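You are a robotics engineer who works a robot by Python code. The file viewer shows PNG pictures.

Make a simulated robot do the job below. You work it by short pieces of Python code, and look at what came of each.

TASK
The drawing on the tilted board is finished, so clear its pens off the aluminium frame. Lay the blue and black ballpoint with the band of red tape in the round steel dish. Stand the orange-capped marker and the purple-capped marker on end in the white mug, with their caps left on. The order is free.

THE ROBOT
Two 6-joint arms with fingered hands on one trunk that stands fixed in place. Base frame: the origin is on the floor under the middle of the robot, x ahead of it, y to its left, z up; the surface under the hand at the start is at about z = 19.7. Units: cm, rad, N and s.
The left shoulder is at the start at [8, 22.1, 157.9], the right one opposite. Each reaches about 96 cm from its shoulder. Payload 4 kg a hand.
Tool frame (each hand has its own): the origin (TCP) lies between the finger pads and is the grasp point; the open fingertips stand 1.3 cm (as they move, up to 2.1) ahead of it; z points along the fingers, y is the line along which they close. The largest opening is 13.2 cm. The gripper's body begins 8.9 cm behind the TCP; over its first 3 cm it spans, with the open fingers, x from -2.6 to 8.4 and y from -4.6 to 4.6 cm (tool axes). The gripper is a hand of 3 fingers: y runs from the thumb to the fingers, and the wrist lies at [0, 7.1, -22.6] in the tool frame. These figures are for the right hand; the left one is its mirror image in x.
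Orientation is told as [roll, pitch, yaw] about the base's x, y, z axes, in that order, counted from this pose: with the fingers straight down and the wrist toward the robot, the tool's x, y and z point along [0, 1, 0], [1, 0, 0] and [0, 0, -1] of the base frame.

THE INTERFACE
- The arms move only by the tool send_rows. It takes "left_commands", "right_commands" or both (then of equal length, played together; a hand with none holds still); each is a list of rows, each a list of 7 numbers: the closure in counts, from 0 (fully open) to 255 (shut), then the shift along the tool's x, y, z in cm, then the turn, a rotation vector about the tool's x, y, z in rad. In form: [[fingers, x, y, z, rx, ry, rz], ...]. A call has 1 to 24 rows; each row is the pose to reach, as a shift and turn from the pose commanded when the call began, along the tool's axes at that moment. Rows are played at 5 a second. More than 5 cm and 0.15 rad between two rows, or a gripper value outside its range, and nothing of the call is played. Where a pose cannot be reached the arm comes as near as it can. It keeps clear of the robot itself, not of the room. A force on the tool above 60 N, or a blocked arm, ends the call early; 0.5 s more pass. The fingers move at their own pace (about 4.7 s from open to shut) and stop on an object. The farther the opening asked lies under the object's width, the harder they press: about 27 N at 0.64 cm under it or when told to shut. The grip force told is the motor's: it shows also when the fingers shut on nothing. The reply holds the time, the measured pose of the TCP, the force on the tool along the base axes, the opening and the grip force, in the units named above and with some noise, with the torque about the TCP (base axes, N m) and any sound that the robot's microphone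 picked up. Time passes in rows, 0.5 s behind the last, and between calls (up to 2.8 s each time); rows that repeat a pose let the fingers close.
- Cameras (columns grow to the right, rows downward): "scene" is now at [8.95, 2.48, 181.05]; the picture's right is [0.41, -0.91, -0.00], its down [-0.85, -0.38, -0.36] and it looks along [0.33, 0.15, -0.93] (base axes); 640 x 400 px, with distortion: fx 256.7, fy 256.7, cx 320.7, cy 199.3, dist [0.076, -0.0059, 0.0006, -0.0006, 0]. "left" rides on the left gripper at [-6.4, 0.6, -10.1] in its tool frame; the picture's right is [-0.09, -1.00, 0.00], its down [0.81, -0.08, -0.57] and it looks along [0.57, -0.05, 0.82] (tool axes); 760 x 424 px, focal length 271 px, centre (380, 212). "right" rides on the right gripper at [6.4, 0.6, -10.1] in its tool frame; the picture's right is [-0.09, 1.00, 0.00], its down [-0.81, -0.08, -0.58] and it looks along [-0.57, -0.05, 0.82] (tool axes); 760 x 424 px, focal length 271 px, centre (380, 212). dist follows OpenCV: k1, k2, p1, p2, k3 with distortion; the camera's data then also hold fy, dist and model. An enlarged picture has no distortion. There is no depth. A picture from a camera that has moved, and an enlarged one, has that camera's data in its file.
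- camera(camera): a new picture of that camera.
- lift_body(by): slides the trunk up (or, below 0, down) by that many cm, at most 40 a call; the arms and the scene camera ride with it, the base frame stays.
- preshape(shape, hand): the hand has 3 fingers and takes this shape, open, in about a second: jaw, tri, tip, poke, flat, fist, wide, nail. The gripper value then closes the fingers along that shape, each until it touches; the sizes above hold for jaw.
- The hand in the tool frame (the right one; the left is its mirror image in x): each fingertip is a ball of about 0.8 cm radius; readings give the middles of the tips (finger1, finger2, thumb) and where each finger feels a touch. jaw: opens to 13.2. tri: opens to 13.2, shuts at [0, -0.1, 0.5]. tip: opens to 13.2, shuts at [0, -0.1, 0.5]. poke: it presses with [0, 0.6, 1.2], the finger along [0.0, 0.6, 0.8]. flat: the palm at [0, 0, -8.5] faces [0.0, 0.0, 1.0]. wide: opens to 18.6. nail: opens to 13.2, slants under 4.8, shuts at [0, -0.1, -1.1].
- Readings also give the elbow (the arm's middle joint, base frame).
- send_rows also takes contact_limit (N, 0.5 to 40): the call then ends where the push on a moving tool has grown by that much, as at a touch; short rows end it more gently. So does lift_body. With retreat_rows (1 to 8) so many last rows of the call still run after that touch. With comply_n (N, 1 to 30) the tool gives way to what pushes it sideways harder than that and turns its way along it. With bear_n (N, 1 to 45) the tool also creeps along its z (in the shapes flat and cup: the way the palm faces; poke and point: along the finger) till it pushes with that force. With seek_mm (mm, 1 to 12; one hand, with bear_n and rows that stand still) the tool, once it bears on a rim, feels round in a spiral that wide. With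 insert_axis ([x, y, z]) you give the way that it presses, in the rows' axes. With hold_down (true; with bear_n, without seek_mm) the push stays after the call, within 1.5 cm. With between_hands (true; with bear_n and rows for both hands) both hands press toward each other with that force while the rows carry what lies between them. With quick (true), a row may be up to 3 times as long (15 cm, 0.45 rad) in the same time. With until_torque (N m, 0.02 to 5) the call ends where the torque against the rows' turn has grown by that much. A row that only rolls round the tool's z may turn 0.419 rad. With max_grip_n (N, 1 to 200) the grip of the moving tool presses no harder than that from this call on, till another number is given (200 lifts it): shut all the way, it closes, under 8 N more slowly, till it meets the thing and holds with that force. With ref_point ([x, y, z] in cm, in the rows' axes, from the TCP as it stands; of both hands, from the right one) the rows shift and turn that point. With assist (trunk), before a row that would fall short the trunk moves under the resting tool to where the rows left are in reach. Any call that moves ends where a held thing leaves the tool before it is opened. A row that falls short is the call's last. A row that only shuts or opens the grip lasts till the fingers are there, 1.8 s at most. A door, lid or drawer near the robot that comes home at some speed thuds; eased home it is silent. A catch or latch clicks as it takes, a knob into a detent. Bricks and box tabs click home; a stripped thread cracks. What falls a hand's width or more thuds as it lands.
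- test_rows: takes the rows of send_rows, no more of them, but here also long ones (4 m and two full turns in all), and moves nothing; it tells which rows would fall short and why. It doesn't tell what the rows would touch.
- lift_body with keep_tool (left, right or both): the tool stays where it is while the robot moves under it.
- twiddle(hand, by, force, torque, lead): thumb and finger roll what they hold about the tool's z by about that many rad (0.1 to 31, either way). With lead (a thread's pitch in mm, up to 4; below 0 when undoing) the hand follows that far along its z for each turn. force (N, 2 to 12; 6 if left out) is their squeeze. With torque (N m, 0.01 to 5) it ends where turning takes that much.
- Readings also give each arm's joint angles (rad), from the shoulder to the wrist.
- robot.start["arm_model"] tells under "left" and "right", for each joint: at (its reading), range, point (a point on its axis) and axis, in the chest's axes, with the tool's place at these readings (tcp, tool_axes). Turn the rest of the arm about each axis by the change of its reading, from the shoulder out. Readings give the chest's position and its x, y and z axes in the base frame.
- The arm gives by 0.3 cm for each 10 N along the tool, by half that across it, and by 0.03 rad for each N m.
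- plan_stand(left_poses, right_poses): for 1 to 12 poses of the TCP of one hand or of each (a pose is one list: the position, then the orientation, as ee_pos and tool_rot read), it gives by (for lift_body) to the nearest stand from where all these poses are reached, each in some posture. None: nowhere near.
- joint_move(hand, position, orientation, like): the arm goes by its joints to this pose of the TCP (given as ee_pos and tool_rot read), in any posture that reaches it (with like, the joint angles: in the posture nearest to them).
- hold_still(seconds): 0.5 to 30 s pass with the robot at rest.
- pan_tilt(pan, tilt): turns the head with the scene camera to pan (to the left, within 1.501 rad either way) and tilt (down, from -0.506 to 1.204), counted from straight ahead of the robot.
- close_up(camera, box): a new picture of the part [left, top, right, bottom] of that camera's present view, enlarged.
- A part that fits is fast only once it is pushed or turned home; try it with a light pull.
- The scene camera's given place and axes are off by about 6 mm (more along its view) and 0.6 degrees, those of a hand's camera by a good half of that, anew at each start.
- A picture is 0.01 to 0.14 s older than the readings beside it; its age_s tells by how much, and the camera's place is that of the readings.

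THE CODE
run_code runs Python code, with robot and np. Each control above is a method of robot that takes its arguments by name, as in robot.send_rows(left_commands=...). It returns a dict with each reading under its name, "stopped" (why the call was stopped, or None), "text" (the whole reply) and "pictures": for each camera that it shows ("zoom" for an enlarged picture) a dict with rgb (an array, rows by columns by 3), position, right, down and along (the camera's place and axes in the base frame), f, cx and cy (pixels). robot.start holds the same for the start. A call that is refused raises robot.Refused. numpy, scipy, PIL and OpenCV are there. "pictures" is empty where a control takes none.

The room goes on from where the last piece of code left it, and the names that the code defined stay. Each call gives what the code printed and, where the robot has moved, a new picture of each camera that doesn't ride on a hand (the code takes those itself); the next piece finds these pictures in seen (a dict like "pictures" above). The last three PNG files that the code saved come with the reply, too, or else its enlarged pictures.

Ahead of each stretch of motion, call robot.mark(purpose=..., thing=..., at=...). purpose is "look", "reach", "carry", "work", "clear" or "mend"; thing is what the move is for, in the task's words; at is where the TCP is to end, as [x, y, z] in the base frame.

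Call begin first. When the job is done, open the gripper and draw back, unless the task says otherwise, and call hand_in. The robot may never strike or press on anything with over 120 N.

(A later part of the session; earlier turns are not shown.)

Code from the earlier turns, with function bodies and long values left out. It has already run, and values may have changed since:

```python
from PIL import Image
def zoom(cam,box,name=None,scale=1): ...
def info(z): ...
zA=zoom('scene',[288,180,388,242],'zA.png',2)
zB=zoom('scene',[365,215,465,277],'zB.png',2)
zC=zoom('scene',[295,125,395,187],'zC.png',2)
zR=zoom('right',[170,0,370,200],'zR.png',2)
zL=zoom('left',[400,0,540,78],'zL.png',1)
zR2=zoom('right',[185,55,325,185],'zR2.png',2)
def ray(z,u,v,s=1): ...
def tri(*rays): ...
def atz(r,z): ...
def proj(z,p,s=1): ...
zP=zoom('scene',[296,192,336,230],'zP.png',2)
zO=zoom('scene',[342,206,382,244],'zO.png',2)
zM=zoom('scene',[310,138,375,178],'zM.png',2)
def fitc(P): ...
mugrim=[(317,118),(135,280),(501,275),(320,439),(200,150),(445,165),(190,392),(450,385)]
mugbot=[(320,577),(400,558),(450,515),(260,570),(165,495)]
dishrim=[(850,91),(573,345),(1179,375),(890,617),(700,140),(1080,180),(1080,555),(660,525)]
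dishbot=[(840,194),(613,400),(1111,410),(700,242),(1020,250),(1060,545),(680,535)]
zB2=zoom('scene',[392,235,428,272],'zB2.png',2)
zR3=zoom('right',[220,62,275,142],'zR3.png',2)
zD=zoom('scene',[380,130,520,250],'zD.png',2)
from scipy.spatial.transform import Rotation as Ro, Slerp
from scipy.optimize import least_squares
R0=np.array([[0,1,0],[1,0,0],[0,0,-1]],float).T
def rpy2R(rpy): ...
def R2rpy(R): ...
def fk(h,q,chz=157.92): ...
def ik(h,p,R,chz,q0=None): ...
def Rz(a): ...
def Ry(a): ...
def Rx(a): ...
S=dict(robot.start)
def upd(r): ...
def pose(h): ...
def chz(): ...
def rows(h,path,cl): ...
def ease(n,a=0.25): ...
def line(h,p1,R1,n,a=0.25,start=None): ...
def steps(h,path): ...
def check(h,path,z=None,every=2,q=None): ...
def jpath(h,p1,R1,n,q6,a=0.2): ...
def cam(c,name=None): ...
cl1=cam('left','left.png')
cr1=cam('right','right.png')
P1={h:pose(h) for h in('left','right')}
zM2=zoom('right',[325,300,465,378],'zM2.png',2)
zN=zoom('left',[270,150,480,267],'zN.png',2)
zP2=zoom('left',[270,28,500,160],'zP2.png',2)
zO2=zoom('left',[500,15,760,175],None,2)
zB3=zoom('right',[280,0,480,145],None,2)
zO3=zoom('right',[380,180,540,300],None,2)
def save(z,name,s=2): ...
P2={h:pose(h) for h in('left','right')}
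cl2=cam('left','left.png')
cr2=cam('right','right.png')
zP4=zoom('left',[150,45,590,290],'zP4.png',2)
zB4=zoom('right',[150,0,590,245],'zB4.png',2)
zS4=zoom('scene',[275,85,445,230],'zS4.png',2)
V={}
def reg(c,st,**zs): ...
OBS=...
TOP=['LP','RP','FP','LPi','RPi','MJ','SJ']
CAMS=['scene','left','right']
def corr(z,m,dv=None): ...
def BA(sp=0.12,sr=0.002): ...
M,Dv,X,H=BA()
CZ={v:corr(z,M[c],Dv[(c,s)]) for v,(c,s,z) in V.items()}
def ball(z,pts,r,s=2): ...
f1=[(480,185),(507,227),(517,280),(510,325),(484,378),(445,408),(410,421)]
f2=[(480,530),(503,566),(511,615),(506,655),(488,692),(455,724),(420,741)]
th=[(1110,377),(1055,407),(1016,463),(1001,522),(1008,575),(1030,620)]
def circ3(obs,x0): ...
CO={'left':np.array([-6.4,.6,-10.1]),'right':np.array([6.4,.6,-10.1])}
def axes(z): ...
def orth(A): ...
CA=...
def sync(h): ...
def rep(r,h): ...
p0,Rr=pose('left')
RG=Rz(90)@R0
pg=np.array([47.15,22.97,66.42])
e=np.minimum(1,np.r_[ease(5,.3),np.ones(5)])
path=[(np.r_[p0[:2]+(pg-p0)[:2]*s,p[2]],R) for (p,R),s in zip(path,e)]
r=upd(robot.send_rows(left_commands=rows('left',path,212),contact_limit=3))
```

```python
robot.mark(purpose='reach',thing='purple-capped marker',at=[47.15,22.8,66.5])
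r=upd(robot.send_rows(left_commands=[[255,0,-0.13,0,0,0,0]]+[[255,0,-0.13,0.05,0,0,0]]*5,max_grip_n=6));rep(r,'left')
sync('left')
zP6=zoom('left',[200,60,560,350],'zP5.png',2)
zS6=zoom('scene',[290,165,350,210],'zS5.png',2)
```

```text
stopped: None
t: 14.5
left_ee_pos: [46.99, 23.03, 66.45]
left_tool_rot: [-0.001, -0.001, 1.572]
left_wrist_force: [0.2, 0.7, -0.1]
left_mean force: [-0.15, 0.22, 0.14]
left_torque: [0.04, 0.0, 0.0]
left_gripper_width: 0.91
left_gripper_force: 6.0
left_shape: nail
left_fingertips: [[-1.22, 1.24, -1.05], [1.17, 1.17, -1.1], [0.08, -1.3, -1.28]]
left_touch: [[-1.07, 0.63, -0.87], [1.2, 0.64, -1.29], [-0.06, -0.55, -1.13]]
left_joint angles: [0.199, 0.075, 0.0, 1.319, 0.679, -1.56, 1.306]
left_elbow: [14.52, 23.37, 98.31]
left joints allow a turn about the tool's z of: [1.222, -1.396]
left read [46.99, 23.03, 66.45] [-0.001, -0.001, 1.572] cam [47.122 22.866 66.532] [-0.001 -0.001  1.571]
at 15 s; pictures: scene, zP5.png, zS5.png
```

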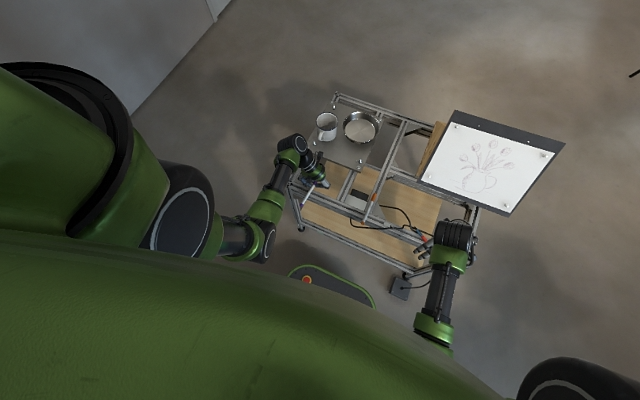

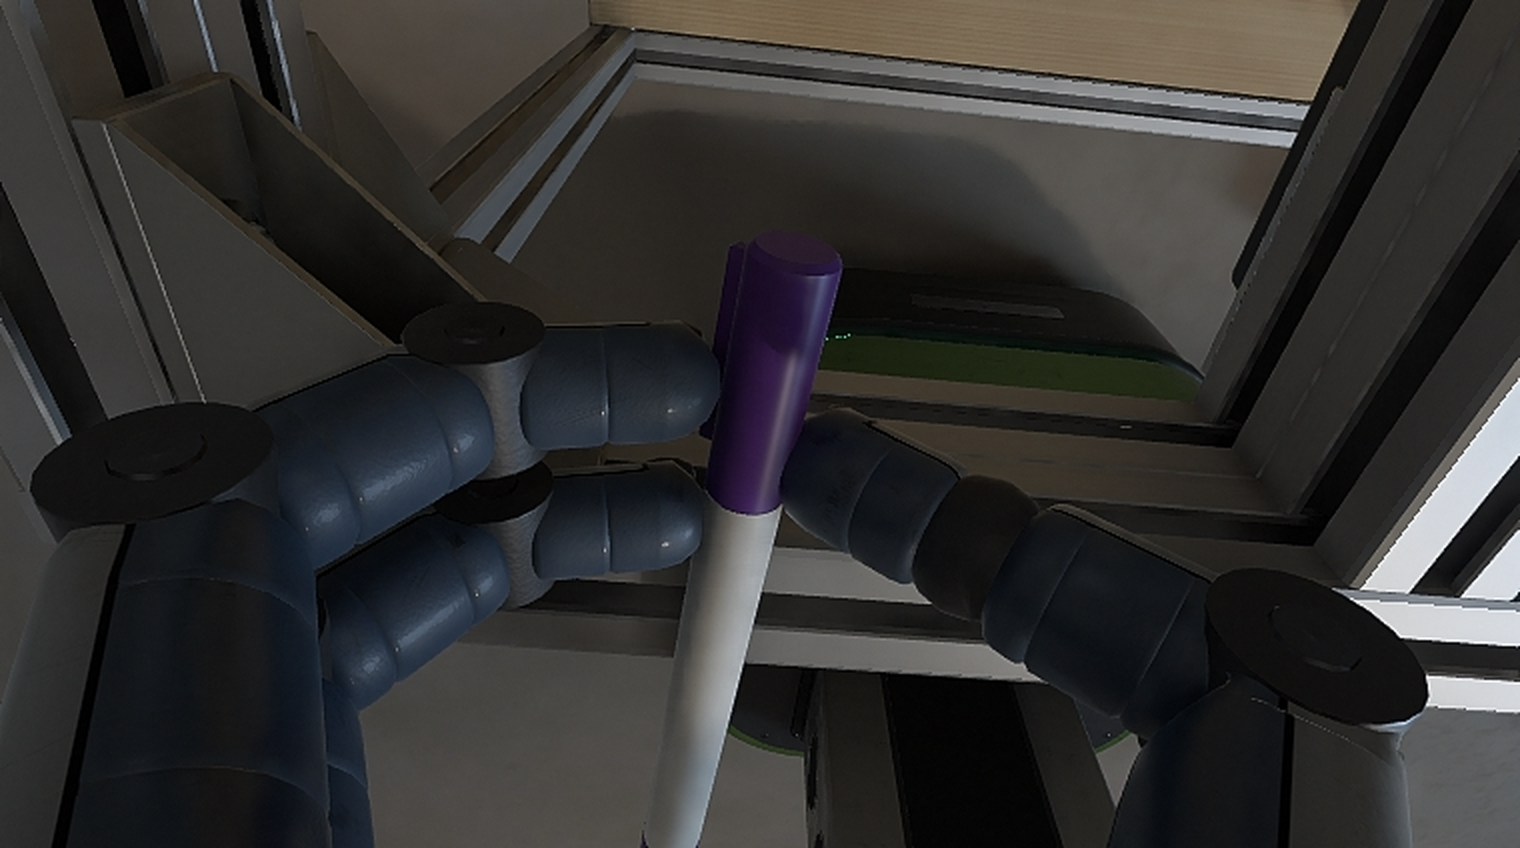

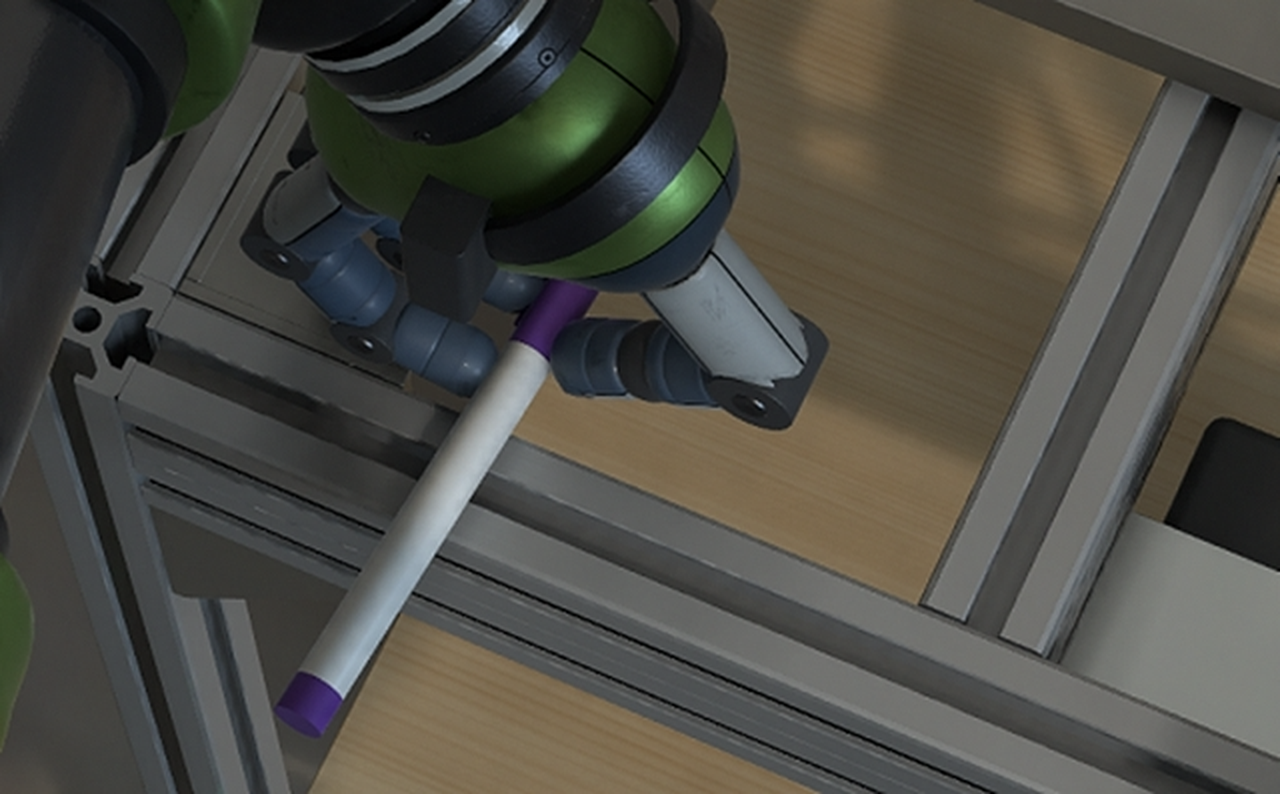

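```python
p0,Rr=pose('left')
robot.mark(purpose='carry',thing='purple-capped marker',at=[75.1,28.0,78.6])
path=[(p0+np.array([0,0,d]),Rr) for d in (0.4,1.1,1.9,2.7,3.5)]
r=upd(robot.send_rows(left_commands=rows('left',path,255)));rep(r,'left')
sync('left')
zP7=zoom('left',[200,60,560,350],'zP5.png',2)
zS7=zoom('scene',[290,160,350,205],'zS5.png',2)
```

```text
stopped: None
t: 16.3
left_ee_pos: [47.01, 22.98, 69.92]
left_tool_rot: [-0.001, -0.001, 1.572]
left_wrist_force: [-0.1, -0.5, -0.2]
left_torque: [0.0, 0.01, -0.02]
left_gripper_width: 0.85
left_gripper_force: 6.1
left_shape: nail
left_fingertips: [[-1.18, 1.27, -1.02], [1.17, 1.17, -1.1], [-0.03, -1.4, -1.26]]
left_touch: [[-1.06, 0.55, -0.86], [1.14, 0.67, -1.19], [0.01, -0.62, -1.25]]
left_joint angles: [0.201, 0.052, 0.0, 1.452, 0.682, -1.646, 1.374]
left_elbow: [13.3, 23.25, 98.75]
left joints allow a turn about the tool's z of: [0.698, -1.396]
left read [47.01, 22.98, 69.92] [-0.001, -0.001, 1.572] cam [47.067 22.882 69.968] [-0.002 -0.002  1.571]
at 16 s; pictures: scene, zP5.png, zS5.png
```

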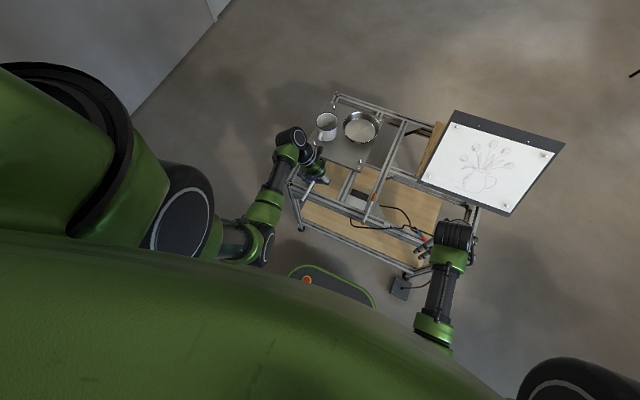

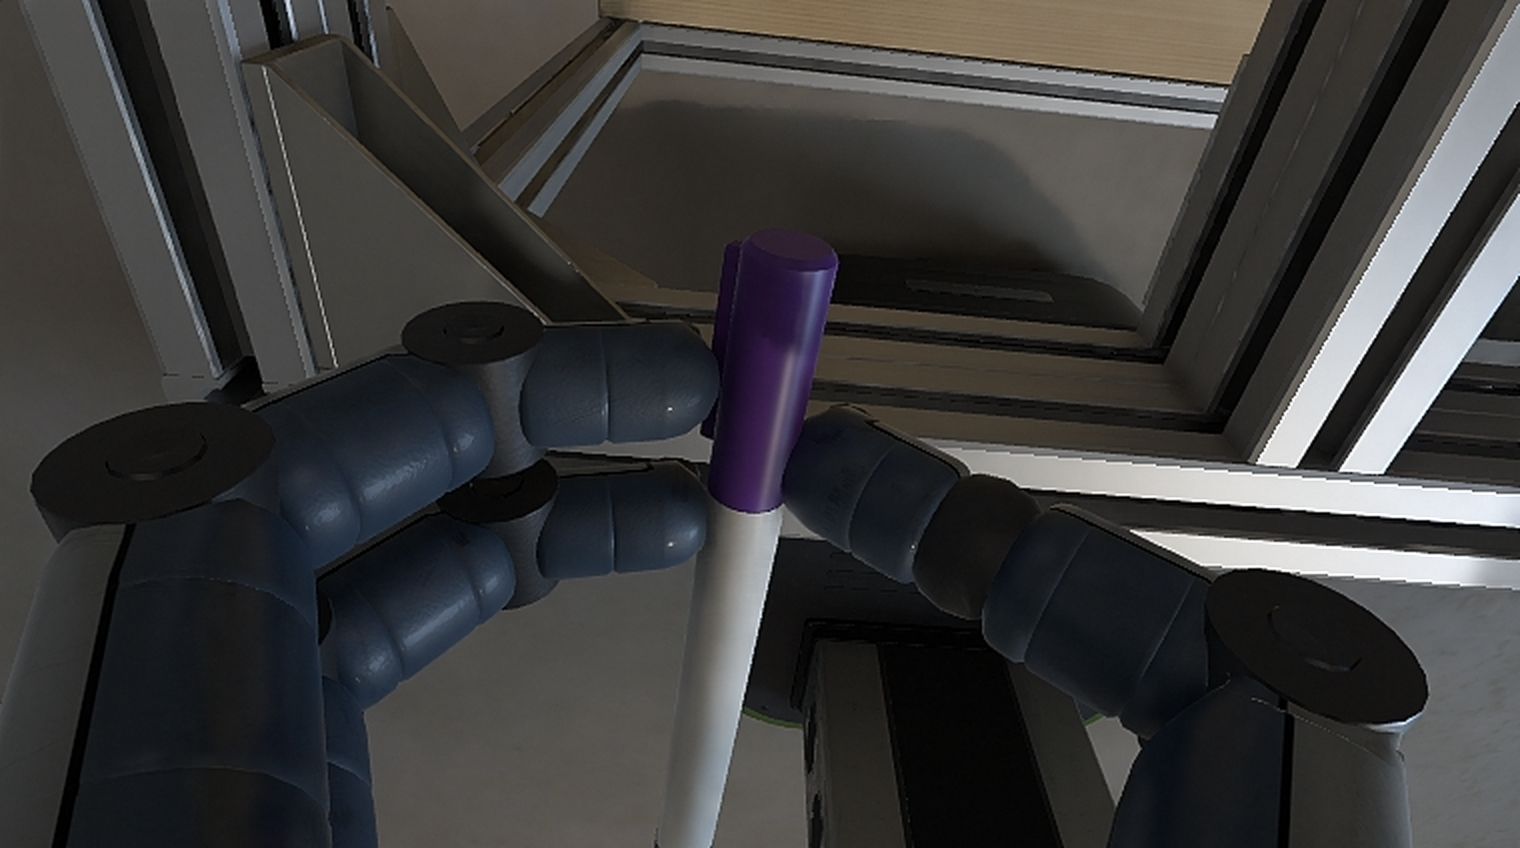

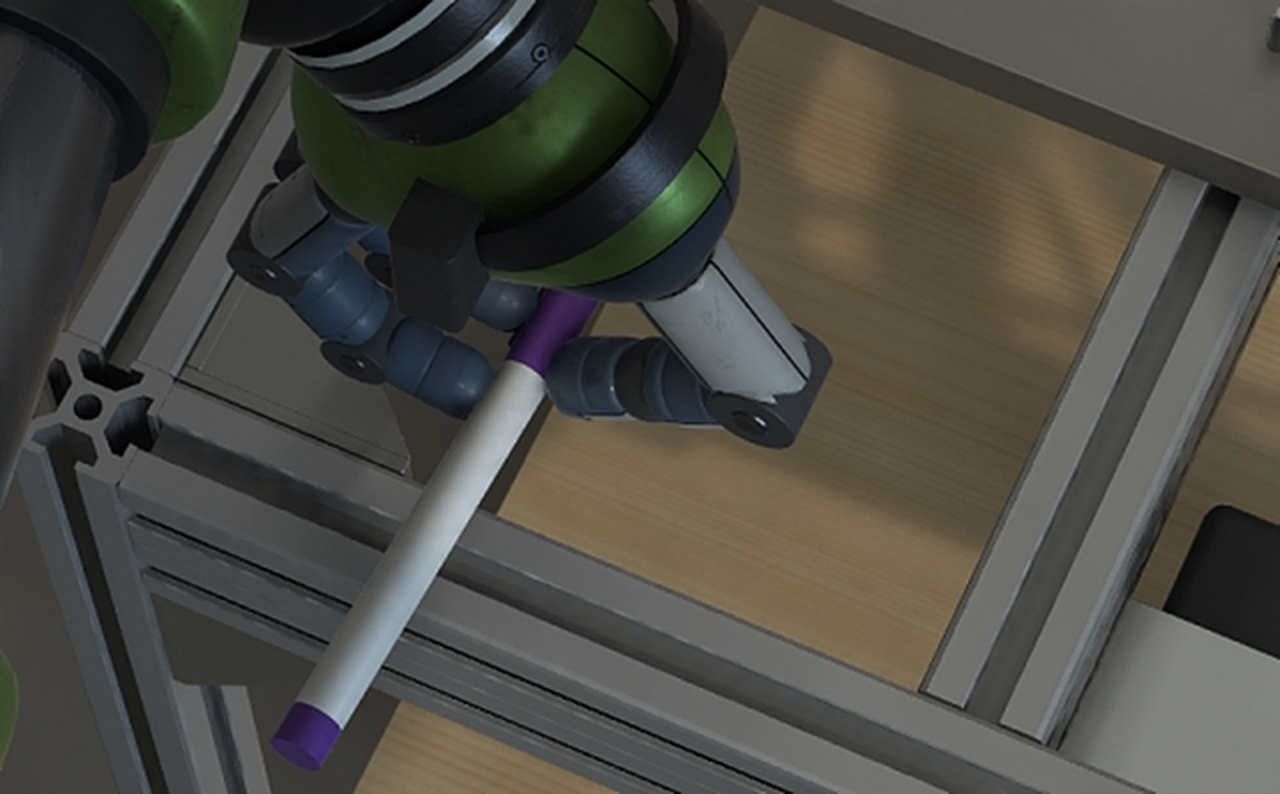

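```python
def bez(P,n,a=0.25):
    P=np.array(P,float);t=np.linspace(0,1,400)[:,None]
    B=(1-t)**3*P[0]+3*t*(1-t)**2*P[1]+3*t*t*(1-t)*P[2]+t**3*P[3]
    L=np.r_[0,np.cumsum(np.linalg.norm(np.diff(B,axis=0),axis=1))];s=ease(n,a)
    return np.array([np.interp(s*L[-1],L,B[:,i]) for i in range(3)]).T,s
def ramp(s,s0=0,s1=1,a=.2):
    t=np.clip((s-s0)/(s1-s0),0,1);v=1/(1-a)
    return np.where(t<a,v*t*t/(2*a),np.where(t>1-a,1-v*(1-t)**2/(2*a),v*(t-a/2)))
def rotp(Ra,Rb,ss):
    w=Ro.from_matrix(Rb@Ra.T).as_rotvec();return [Ro.from_rotvec(w*s).as_matrix()@Ra for s in ss]
MUG=np.array([70.32,27.88])
foot=np.array([10.8,0.6,-1.0])
RM=Ry(-73)@Rz(90)@R0
pm=np.r_[MUG+[0.5,1.0],79.0]-RM@foot
p0,Rr=pose('left')
pts,s=bez([p0,p0+[1,0,12],pm+[-17,-3,0.5],pm],22)
path=list(zip(pts,rotp(Rr,RM,ramp(np.arange(1,23)/22,0.03,1,.25))))
print(steps('left',path))
for p,R in path[::2]: print(p,'foot',p+R@foot)
check('left',path+[(pm-[0,0,10.4],RM)],every=3)
print(robot.test_rows(left_commands=rows('left',path+[(pm-[0,0,10.4],RM)],255))['text'])
```

```text
(np.float64(2.31190177437042), 0.07950151117379425)
[47.086 22.883 70.177] foot [36.283 23.477 71.151]
[47.302 22.902 71.844] foot [36.469 23.497 72.386]
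[48.124 23.041 75.098] foot [37.291 23.637 74.561]
[50.118 23.441 79.18 ] foot [39.49  24.039 77.012]
[53.087 24.059 82.654] foot [42.937 24.659 78.831]
[56.779 24.822 85.316] foot [47.363 25.423 79.934]
[60.923 25.656 87.178] foot [52.477 26.258 80.372]
[65.312 26.511 88.342] foot [58.05  27.113 80.285]
[69.766 27.348 88.927] foot [63.864 27.949 79.827]
[73.072 27.949 89.058] foot [68.294 28.549 79.321]
[74.727 28.243 89.041] foot [70.538 28.844 79.037]
0 [47.086 22.883 70.177] [ 0.198  0.055  0.     1.456  0.682 -1.648  1.378] 0.0 elbow [14. 23. 99.]
3 [47.596 22.946 73.285] [ 0.206  0.009  0.     1.597  0.699 -1.665  1.381] 0.0 elbow [12. 23. 98.]
6 [50.118 23.441 79.18 ] [ 0.232 -0.042  0.     1.799  0.743 -1.639  1.33 ] 0.0 elbow [10. 23. 98.]
9 [54.861 24.427 84.09 ] [ 0.259 -0.032  0.     1.868  0.804 -1.54   1.215] 0.0 elbow [11. 23. 98.]
12 [60.923 25.656 87.178] [ 0.278  0.021  0.     1.804  0.891 -1.382  1.032] 0.0 elbow [12. 23. 98.]
15 [67.556 26.936 88.701] [ 0.287  0.107  0.     1.626  1.036 -1.193  0.76 ] 0.0 elbow [15. 24. 99.]
18 [73.072 27.949 89.058] [ 0.286  0.21   0.     1.389  1.234 -1.05   0.436] 0.0 elbow [ 19.  25. 100.]
21 [74.934 28.28  89.036] [ 0.285  0.256  0.     1.283  1.324 -1.013  0.299] 0.0 elbow [ 21.  26. 101.]
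22 [74.934 28.28  78.636] [ 0.285  0.379  0.     0.78   1.576 -0.966 -0.153] 0.0 elbow [ 25.  27. 102.]
every row is in reach
left fingertips at the last pose, as now bent (base frame): [[74.2, 29.6, 80.0], [73.4, 29.6, 77.8], [73.7, 27.1, 78.9]]
at 16 s; pictures: scene
```

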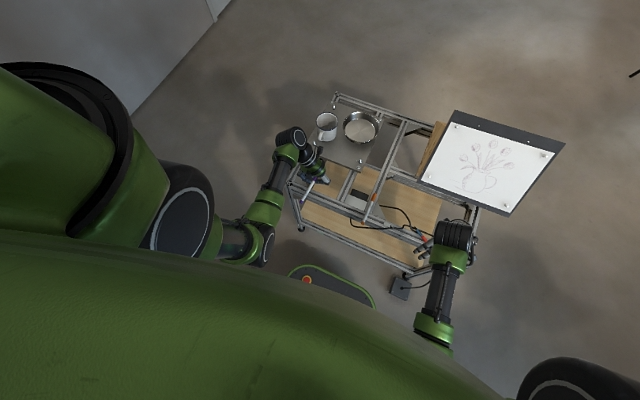

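```python
robot.mark(purpose='carry',thing='purple-capped marker',at=list(pm))
r=upd(robot.send_rows(left_commands=rows('left',path,255)));rep(r,'left')
cl8=sync('left');Image.fromarray(cl8['rgb']).save('left.png');P8=pose('left')
zP8=zoom('left',[260,170,480,330],'zP5.png',2)
zS8=zoom('scene',[295,85,385,150],'zS5.png',2)
```

```text
stopped: None
t: 21.1
left_ee_pos: [74.73, 28.43, 88.96]
left_tool_rot: [-1.268, 0.002, 1.575]
left_wrist_force: [0.7, -0.1, 0.1]
left_torque: [-0.01, -0.01, -0.01]
left_gripper_width: 0.84
left_gripper_force: 6.1
left_shape: nail
left_fingertips: [[-1.18, 1.27, -1.02], [1.17, 1.17, -1.1], [-0.03, -1.4, -1.26]]
left_touch: [[-1.18, 0.59, -0.78], [1.29, 0.58, -1.17], [-0.05, -0.58, -1.18]]
left_joint angles: [0.288, 0.25, 0.0, 1.293, 1.318, -1.018, 0.311]
left_elbow: [20.35, 25.65, 100.57]
left joints allow a turn about the tool's z of: [4.363, -1.396]
left read [74.73, 28.43, 88.96] [-1.268, 0.002, 1.575] cam [74.861 28.441 89.08 ] [-1.268  0.004  1.571]
at 21 s; pictures: scene, left.png, zP5.png, zS5.png
```

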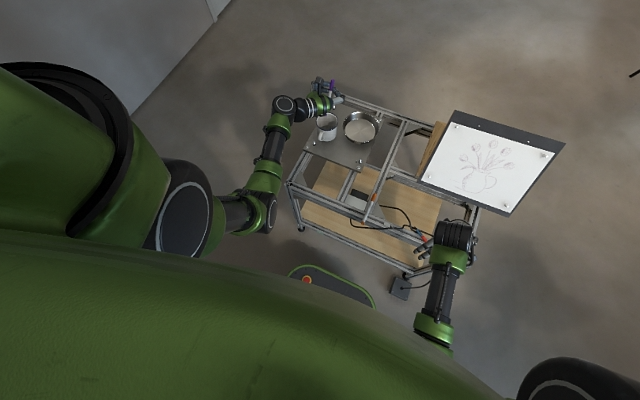

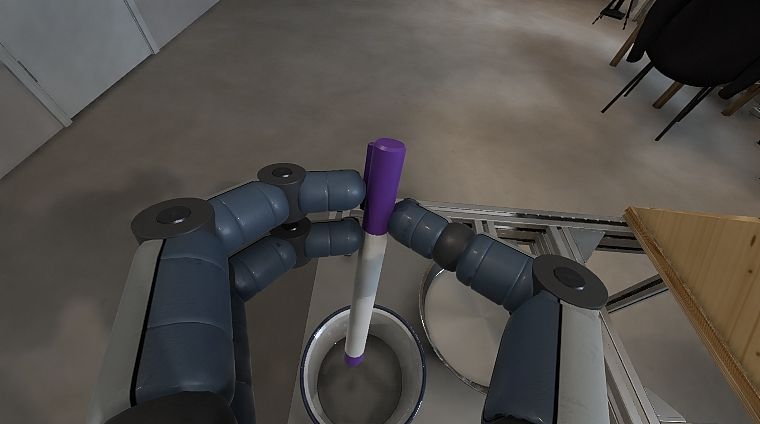

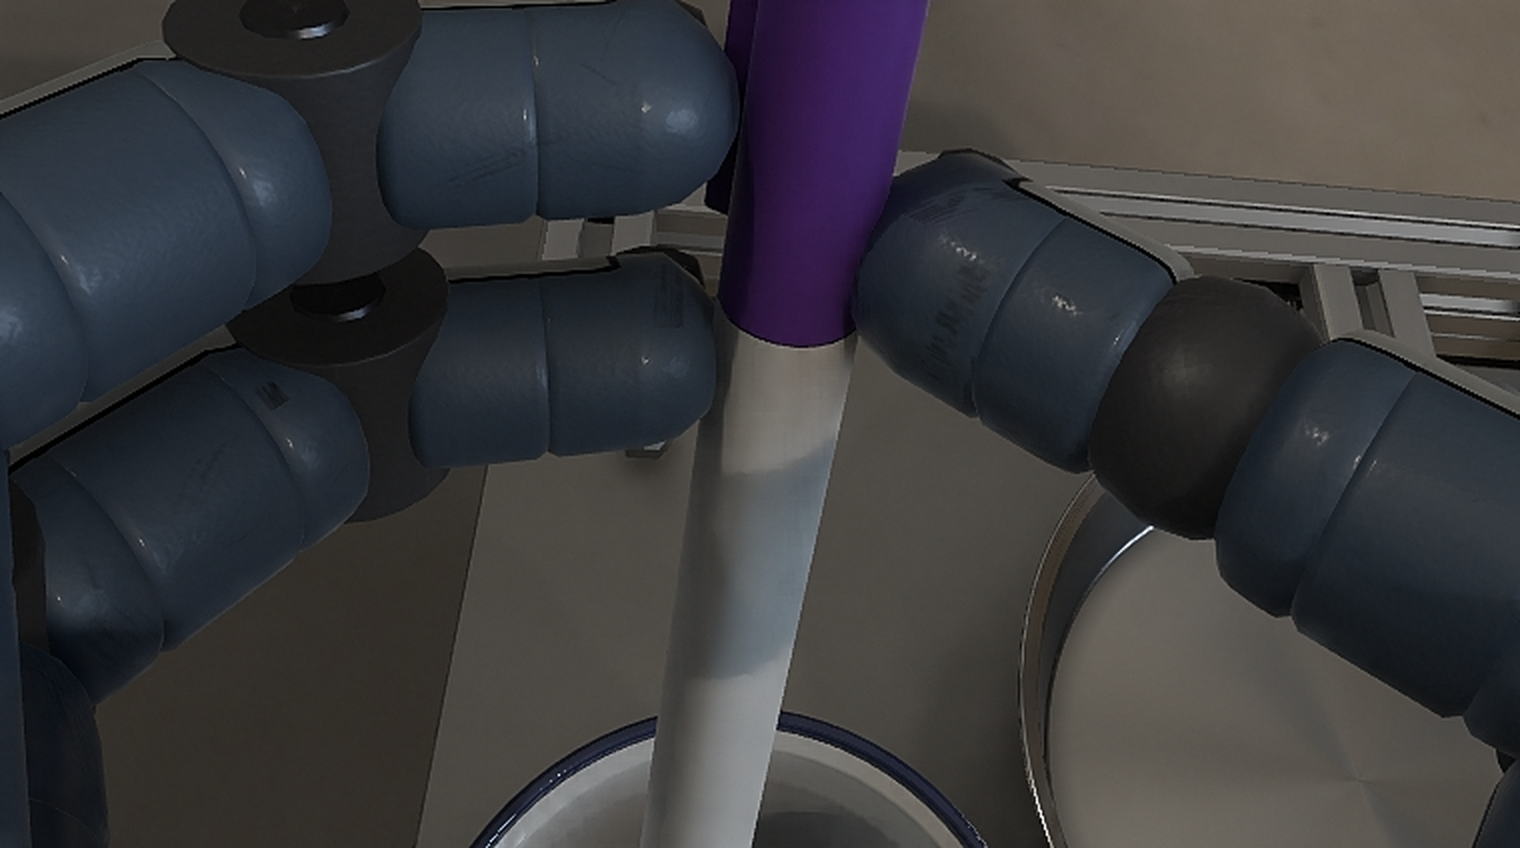

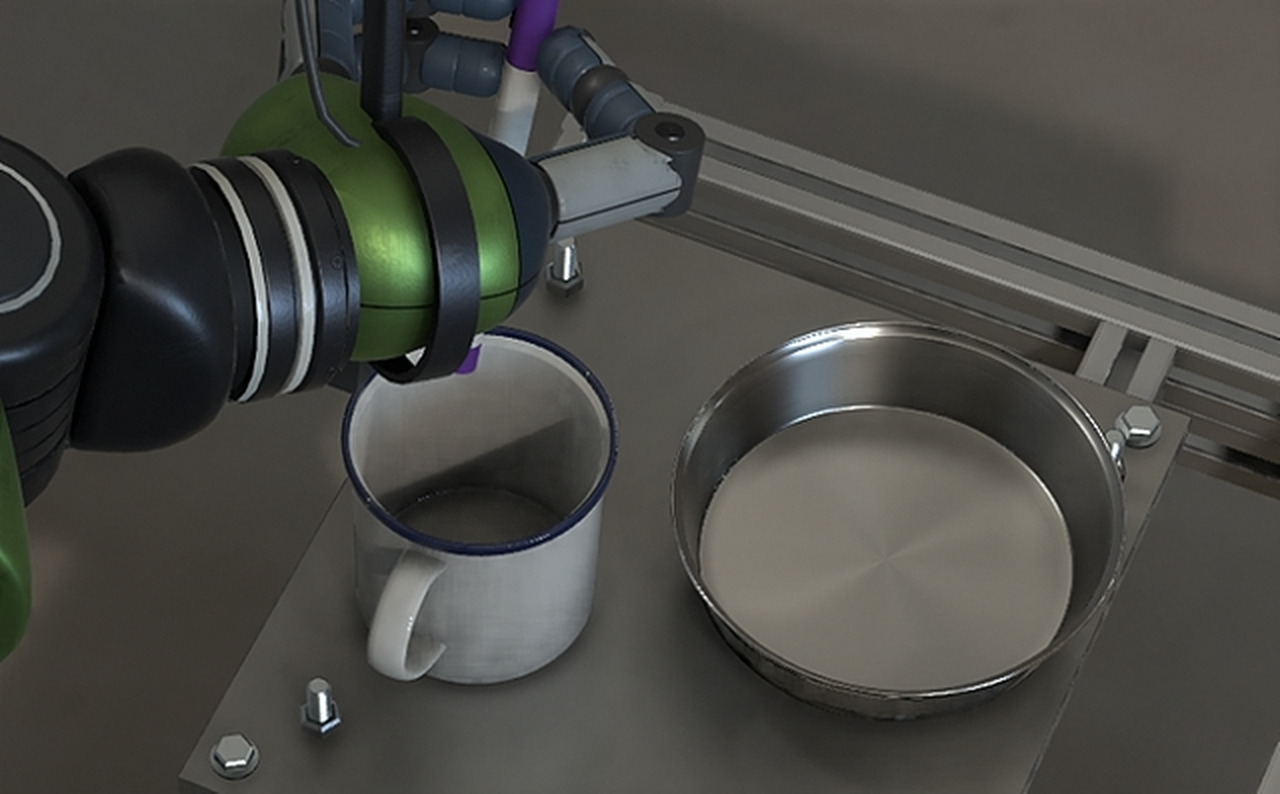

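```python
zM8=zoom('left',[270,284,520,424],'zP5.png',2)
reg('left',8,zP8=zP8,zM8=zM8);reg('scene',8,zS8=zS8)
OBS['dish'].update(zP8=(1361,782),zS8=(886,561));OBS['s1'].update(zS8=(318,686))
M,Dv,X,H=BA()
CZ={v:corr(z,M[c],Dv[(c,s)]) for v,(c,s,z) in V.items()}
print(X['dish'],M,Dv[('left',8)])
import cv2
def overlay(z,ptsl,name,s=2):
    im=np.array(Image.fromarray(z['rgb']).resize((z['rgb'].shape[1]*s,z['rgb'].shape[0]*s),Image.LANCZOS))
    for p in ptsl:
        u=proj(z,p,s);cv2.circle(im,(int(round(u[0])),int(round(u[1]))),2,(0,255,0),-1)
    Image.fromarray(im).save(name)
def ring(c,z,r,n=36): return [np.array([c[0]+r*np.cos(a),c[1]+r*np.sin(a),z]) for a in np.linspace(0,2*np.pi,n,endpoint=False)]
ptsl=ring(MUG,76.14,4.51)+ring(MUG,68.4,4.1)+[P8[0]+P8[1]@foot]+ring([76.25,15.33],72.5,7.5)+ring([76.25,15.33],69.6,6.2)
overlay(CZ['zM8'],ptsl,'o1.png');overlay(CZ['zS8'],ptsl,'o2.png')
```

```text
cost 22.12314015605784 67 H 66.94566492678143 +- 0.17772598822990135
[76.325 15.407 69.546] {'scene': array([ 0.062, -0.328, -0.079,  0.013, -0.004, -0.004]), 'left': array([ 0.117, -0.12 ,  0.202, -0.   ,  0.002, -0.002]), 'right': array([-0.002,  0.031, -0.741, -0.001, -0.001, -0.003])} [-0.031 -0.037  0.008 -0.     0.    -0.   ]
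at 21 s; pictures: zP5.png, o1.png, o2.png
```

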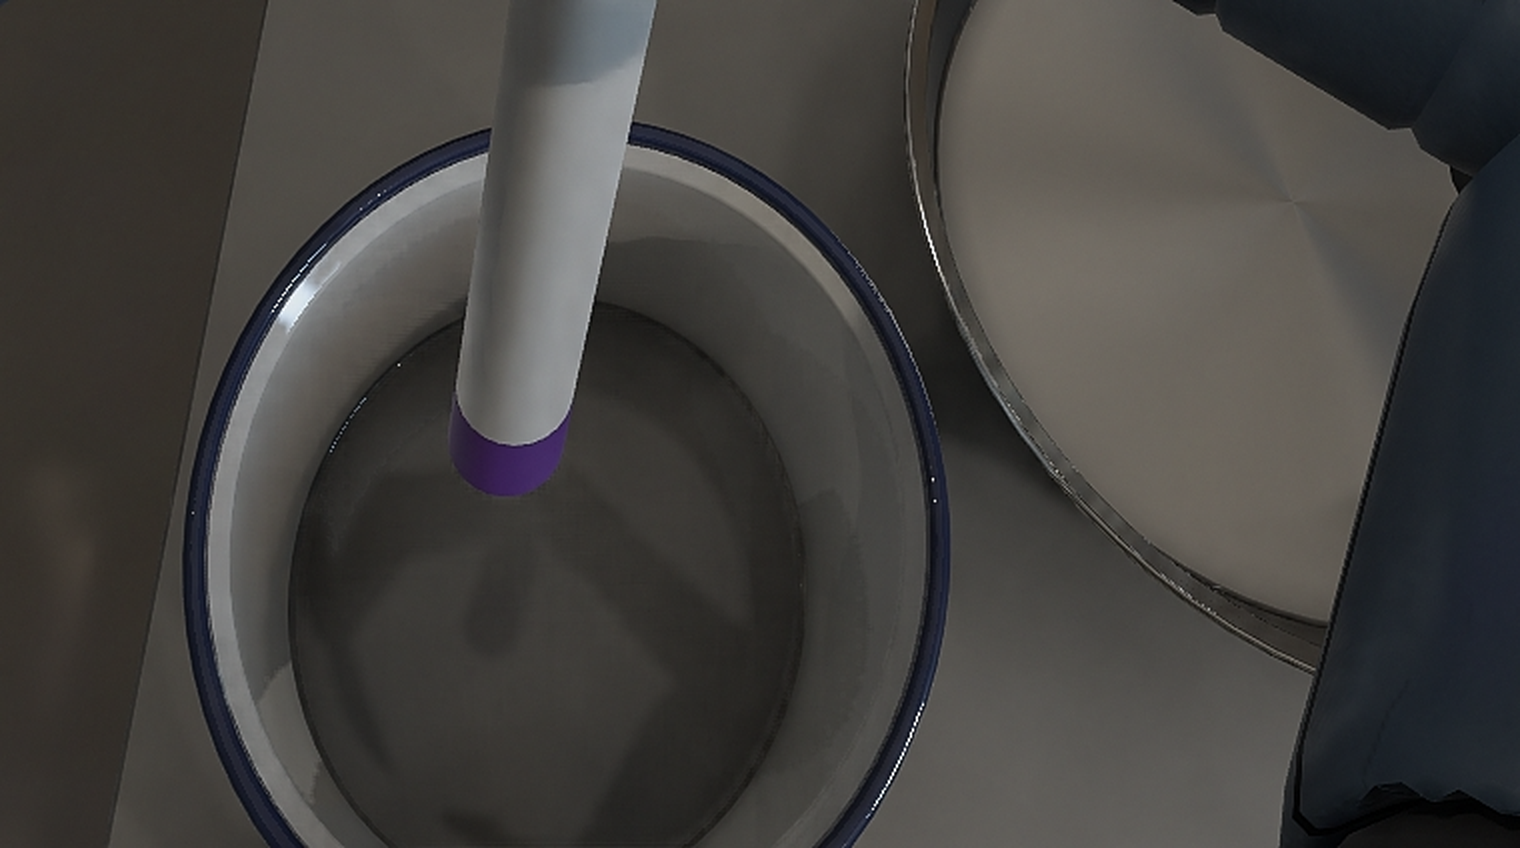

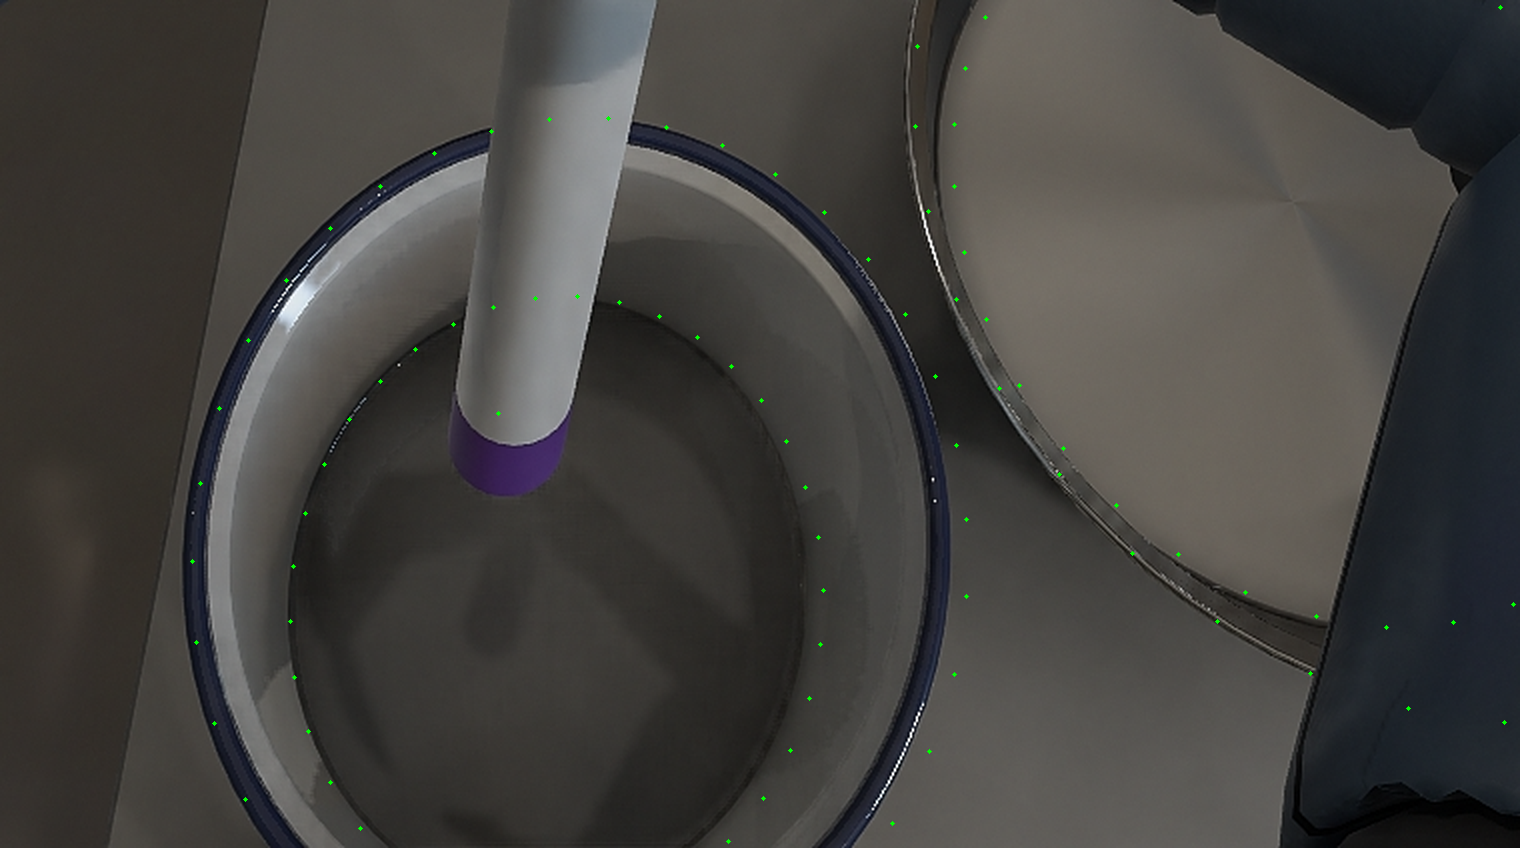

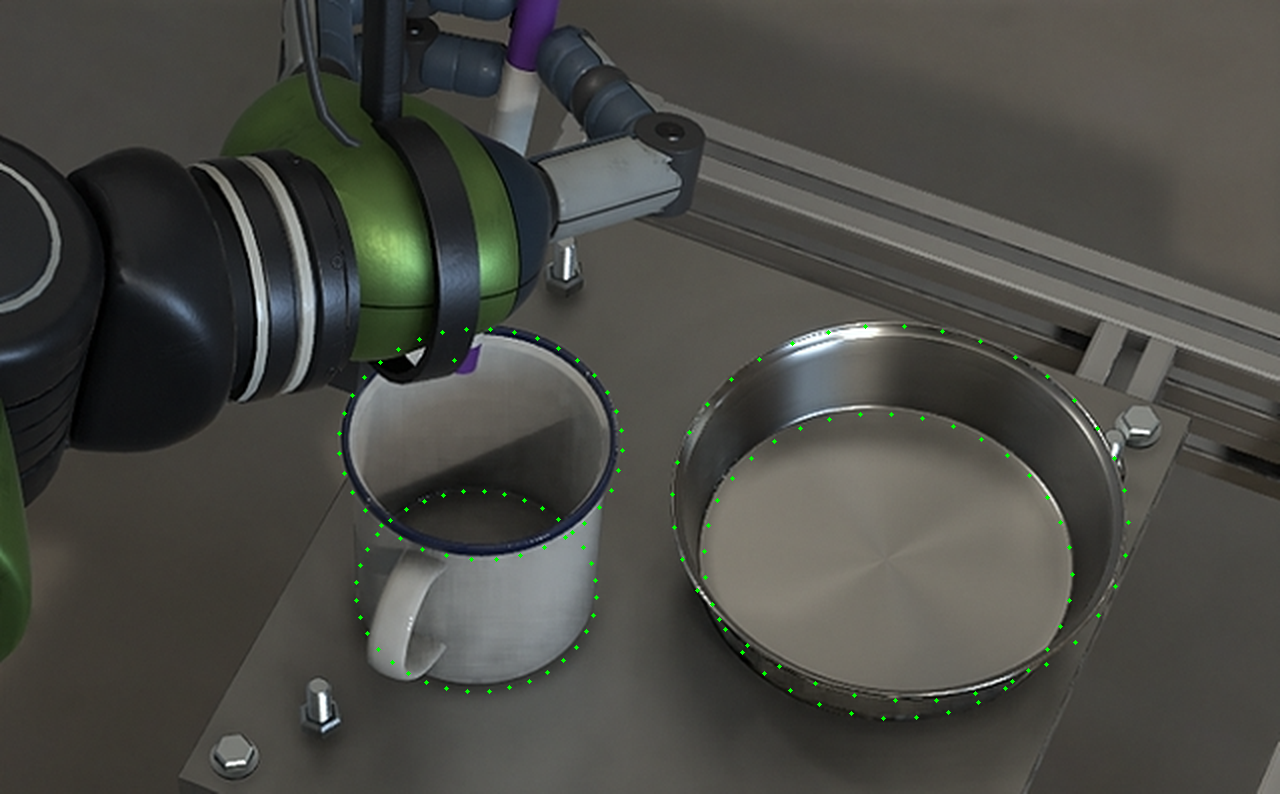

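```python
def footfit(z,uv,P,g):
    o,d=ray(z,*uv,2);o=P[1].T@(o-P[0]);d=P[1].T@d;return o+d*(g-o[0])/d[0]
foot=footfit(CZ['zM8'],(506,440),P8,10.8);print(foot)
print('floor',circ3(dict(zM8=[(289,610),(805,590),(400,363),(690,340),(330,790),(760,770)],zS8=[(400,512),(440,492),(480,487),(525,497),(560,518)],zM=[(190,355),(240,320),(315,306),(390,321),(440,357)]),[70,28,68.5,4]))
MUG=np.array([70.3,28.02])
p0,Rr=pose('left')
pt=np.r_[MUG+[0.5,1.1],68.85]-Rr@foot;print(pt)
robot.mark(purpose='carry',thing='purple-capped marker',at=list(pt))
r=upd(robot.send_rows(left_commands=rows('left',line('left',pt,Rr,20,.2),255),contact_limit=2));rep(r,'left')
cl9=sync('left');Image.fromarray(cl9['rgb']).resize((1520,848),Image.LANCZOS).save('left.png')
zS9=zoom('scene',[295,85,385,150],'zS5.png',2)
```

```text
[10.8   0.5  -1.27]
floor (array([70.364, 27.967, 68.607,  3.972]), np.float64(0.13034090224185757))
[75.235 28.659 78.781]
stopped: None
t: 26.1
left_ee_pos: [75.22, 28.58, 78.73]
left_tool_rot: [-1.268, 0.002, 1.575]
left_wrist_force: [-0.6, -0.4, -0.1]
left_torque: [-0.03, 0.02, -0.02]
left_gripper_width: 0.92
left_gripper_force: 5.9
left_shape: nail
left_fingertips: [[-1.18, 1.27, -1.02], [1.17, 1.17, -1.1], [-0.03, -1.4, -1.26]]
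left_touch: [[-1.06, 0.59, -0.85], [1.18, 0.49, -1.29], [0.03, -0.63, -1.2]]
left_joint angles: [0.29, 0.387, 0.0, 0.775, 1.569, -0.97, -0.143]
left_elbow: [24.81, 27.09, 102.79]
left joints allow a turn about the tool's z of: [4.189, -1.047]
left read [75.22, 28.58, 78.73] [-1.268, 0.002, 1.575] cam [75.284 28.621 78.753] [-1.268  0.003  1.572]
at 26 s; pictures: scene, left.png, zS5.png
```

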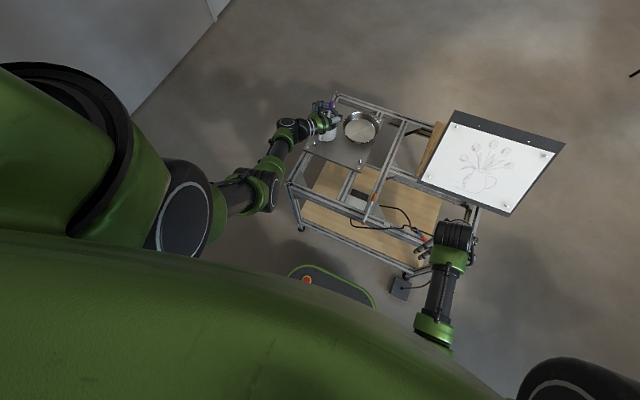

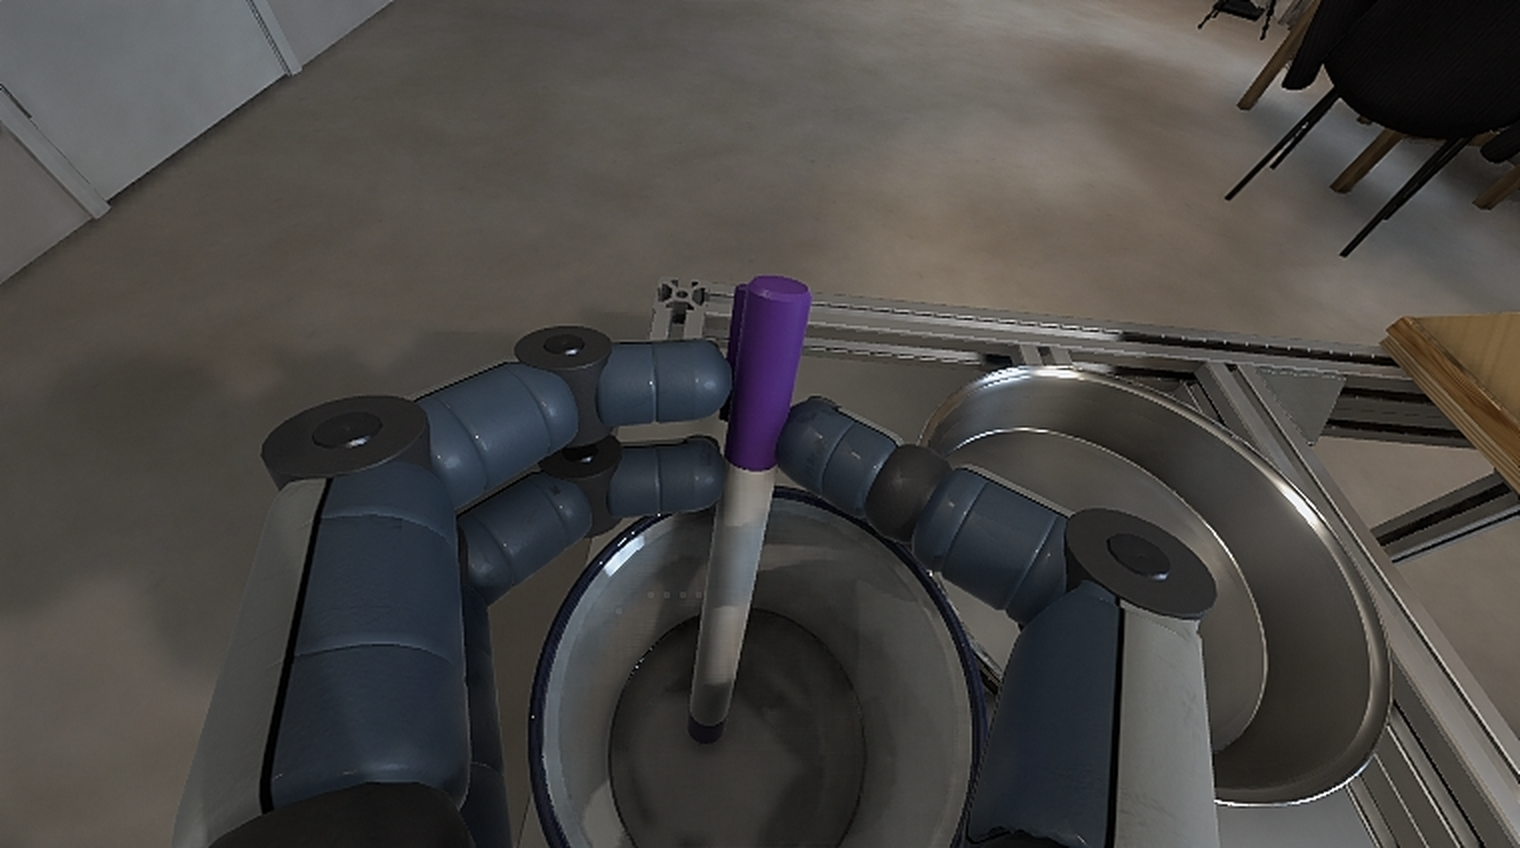

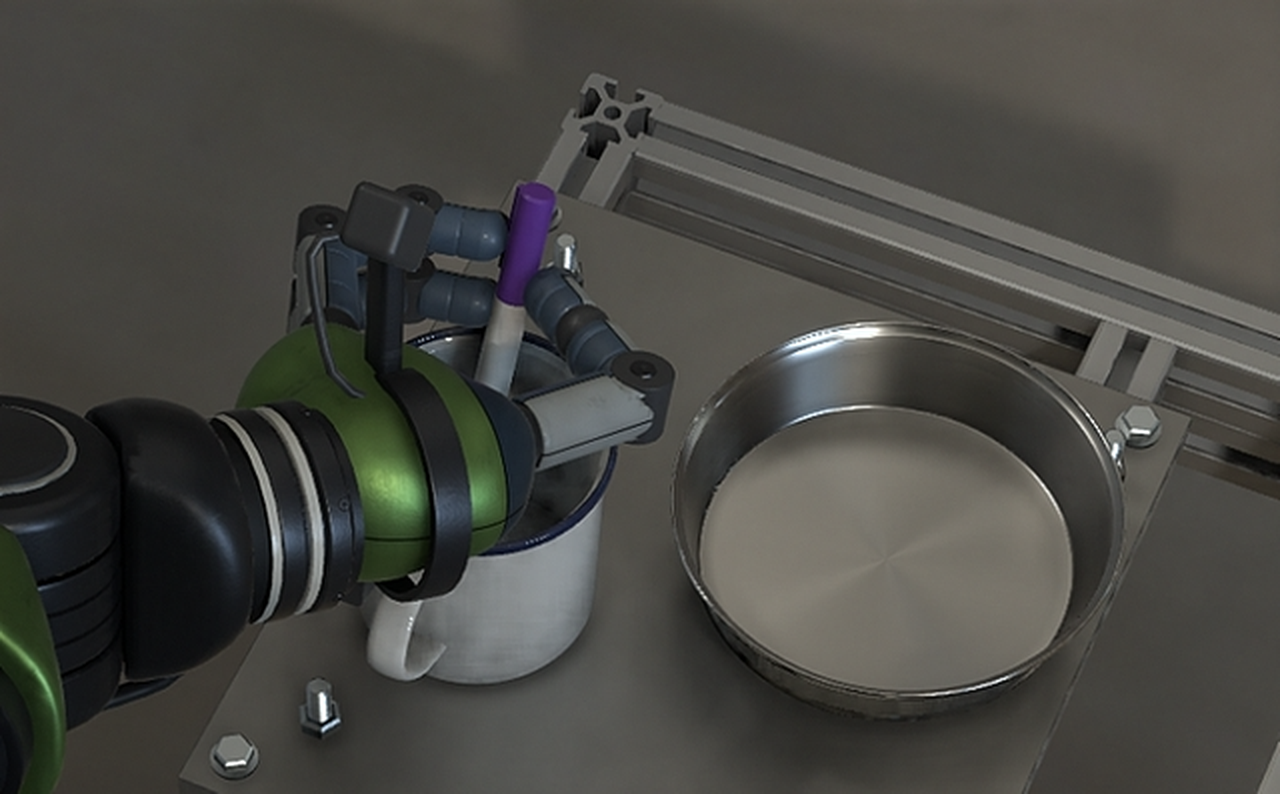

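```python
robot.mark(purpose='clear',thing='purple-capped marker',at=list(pose('left')[0]))
r=upd(robot.send_rows(left_commands=[[198,0,0,0,0,0,0]]));rep(r,'left')
cl9=sync('left');Image.fromarray(cl9['rgb']).resize((1520,848),Image.LANCZOS).save('left.png')
zO9=zoom('scene',[350,180,400,225],'zS5.png',2)
reg('scene',8,zO9=zO9);CZ={v:corr(z,M[c],Dv[(c,s)]) for v,(c,s,z) in V.items()}
print('o junction',tri(ray(CZ['zO2'],551,254,2),ray(CZ['zO3'],540,309,2),ray(CZ['zO'],673,275,2)))
print('o band',tri(ray(CZ['zO2'],369,663,2),ray(CZ['zO3'],866,129,2),ray(CZ['zO'],516,640,2)))
print('o cap end',tri(ray(CZ['zO2'],640,57,2),ray(CZ['zO3'],428,369,2),ray(CZ['zO'],731,137,2)))
print('o foot',tri(ray(CZ['zO2'],355,698,2),ray(CZ['zO3'],901,109,2),ray(CZ['zO'],497,677,2)))
```

```text
stopped: None
t: 27.4
left_ee_pos: [75.22, 28.57, 78.74]
left_tool_rot: [-1.268, 0.002, 1.575]
left_wrist_force: [0.2, 0.0, -1.1]
left_mean force: [0.02, -0.18, 0.0]
left_torque: [0.03, -0.03, -0.02]
left_gripper_width: 2.88
left_gripper_force: 0.1
left_shape: nail
left_fingertips: [[-1.24, 2.32, -1.01], [1.24, 2.24, -1.12], [-0.03, -2.34, -1.28]]
left_joint angles: [0.29, 0.387, 0.0, 0.775, 1.567, -0.97, -0.141]
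left_elbow: [24.81, 27.09, 102.79]
left joints allow a turn about the tool's z of: [4.189, -1.047]
left read [75.22, 28.57, 78.74] [-1.268, 0.002, 1.575] cam [75.28  28.612 78.759] [-1.268  0.003  1.572]
o junction (array([49.674, -0.396, 67.422]), [0.06, 0.07, 0.01])
o band (array([40.505, -0.236, 67.618]), [0.06, 0.02, 0.04])
o cap end (array([53.211, -0.462, 67.329]), [0.03, 0.03, 0.05])
o foot (array([39.585, -0.212, 67.644]), [0.04, 0.04, 0.03])
at 27 s; pictures: scene, left.png, zS5.png
```

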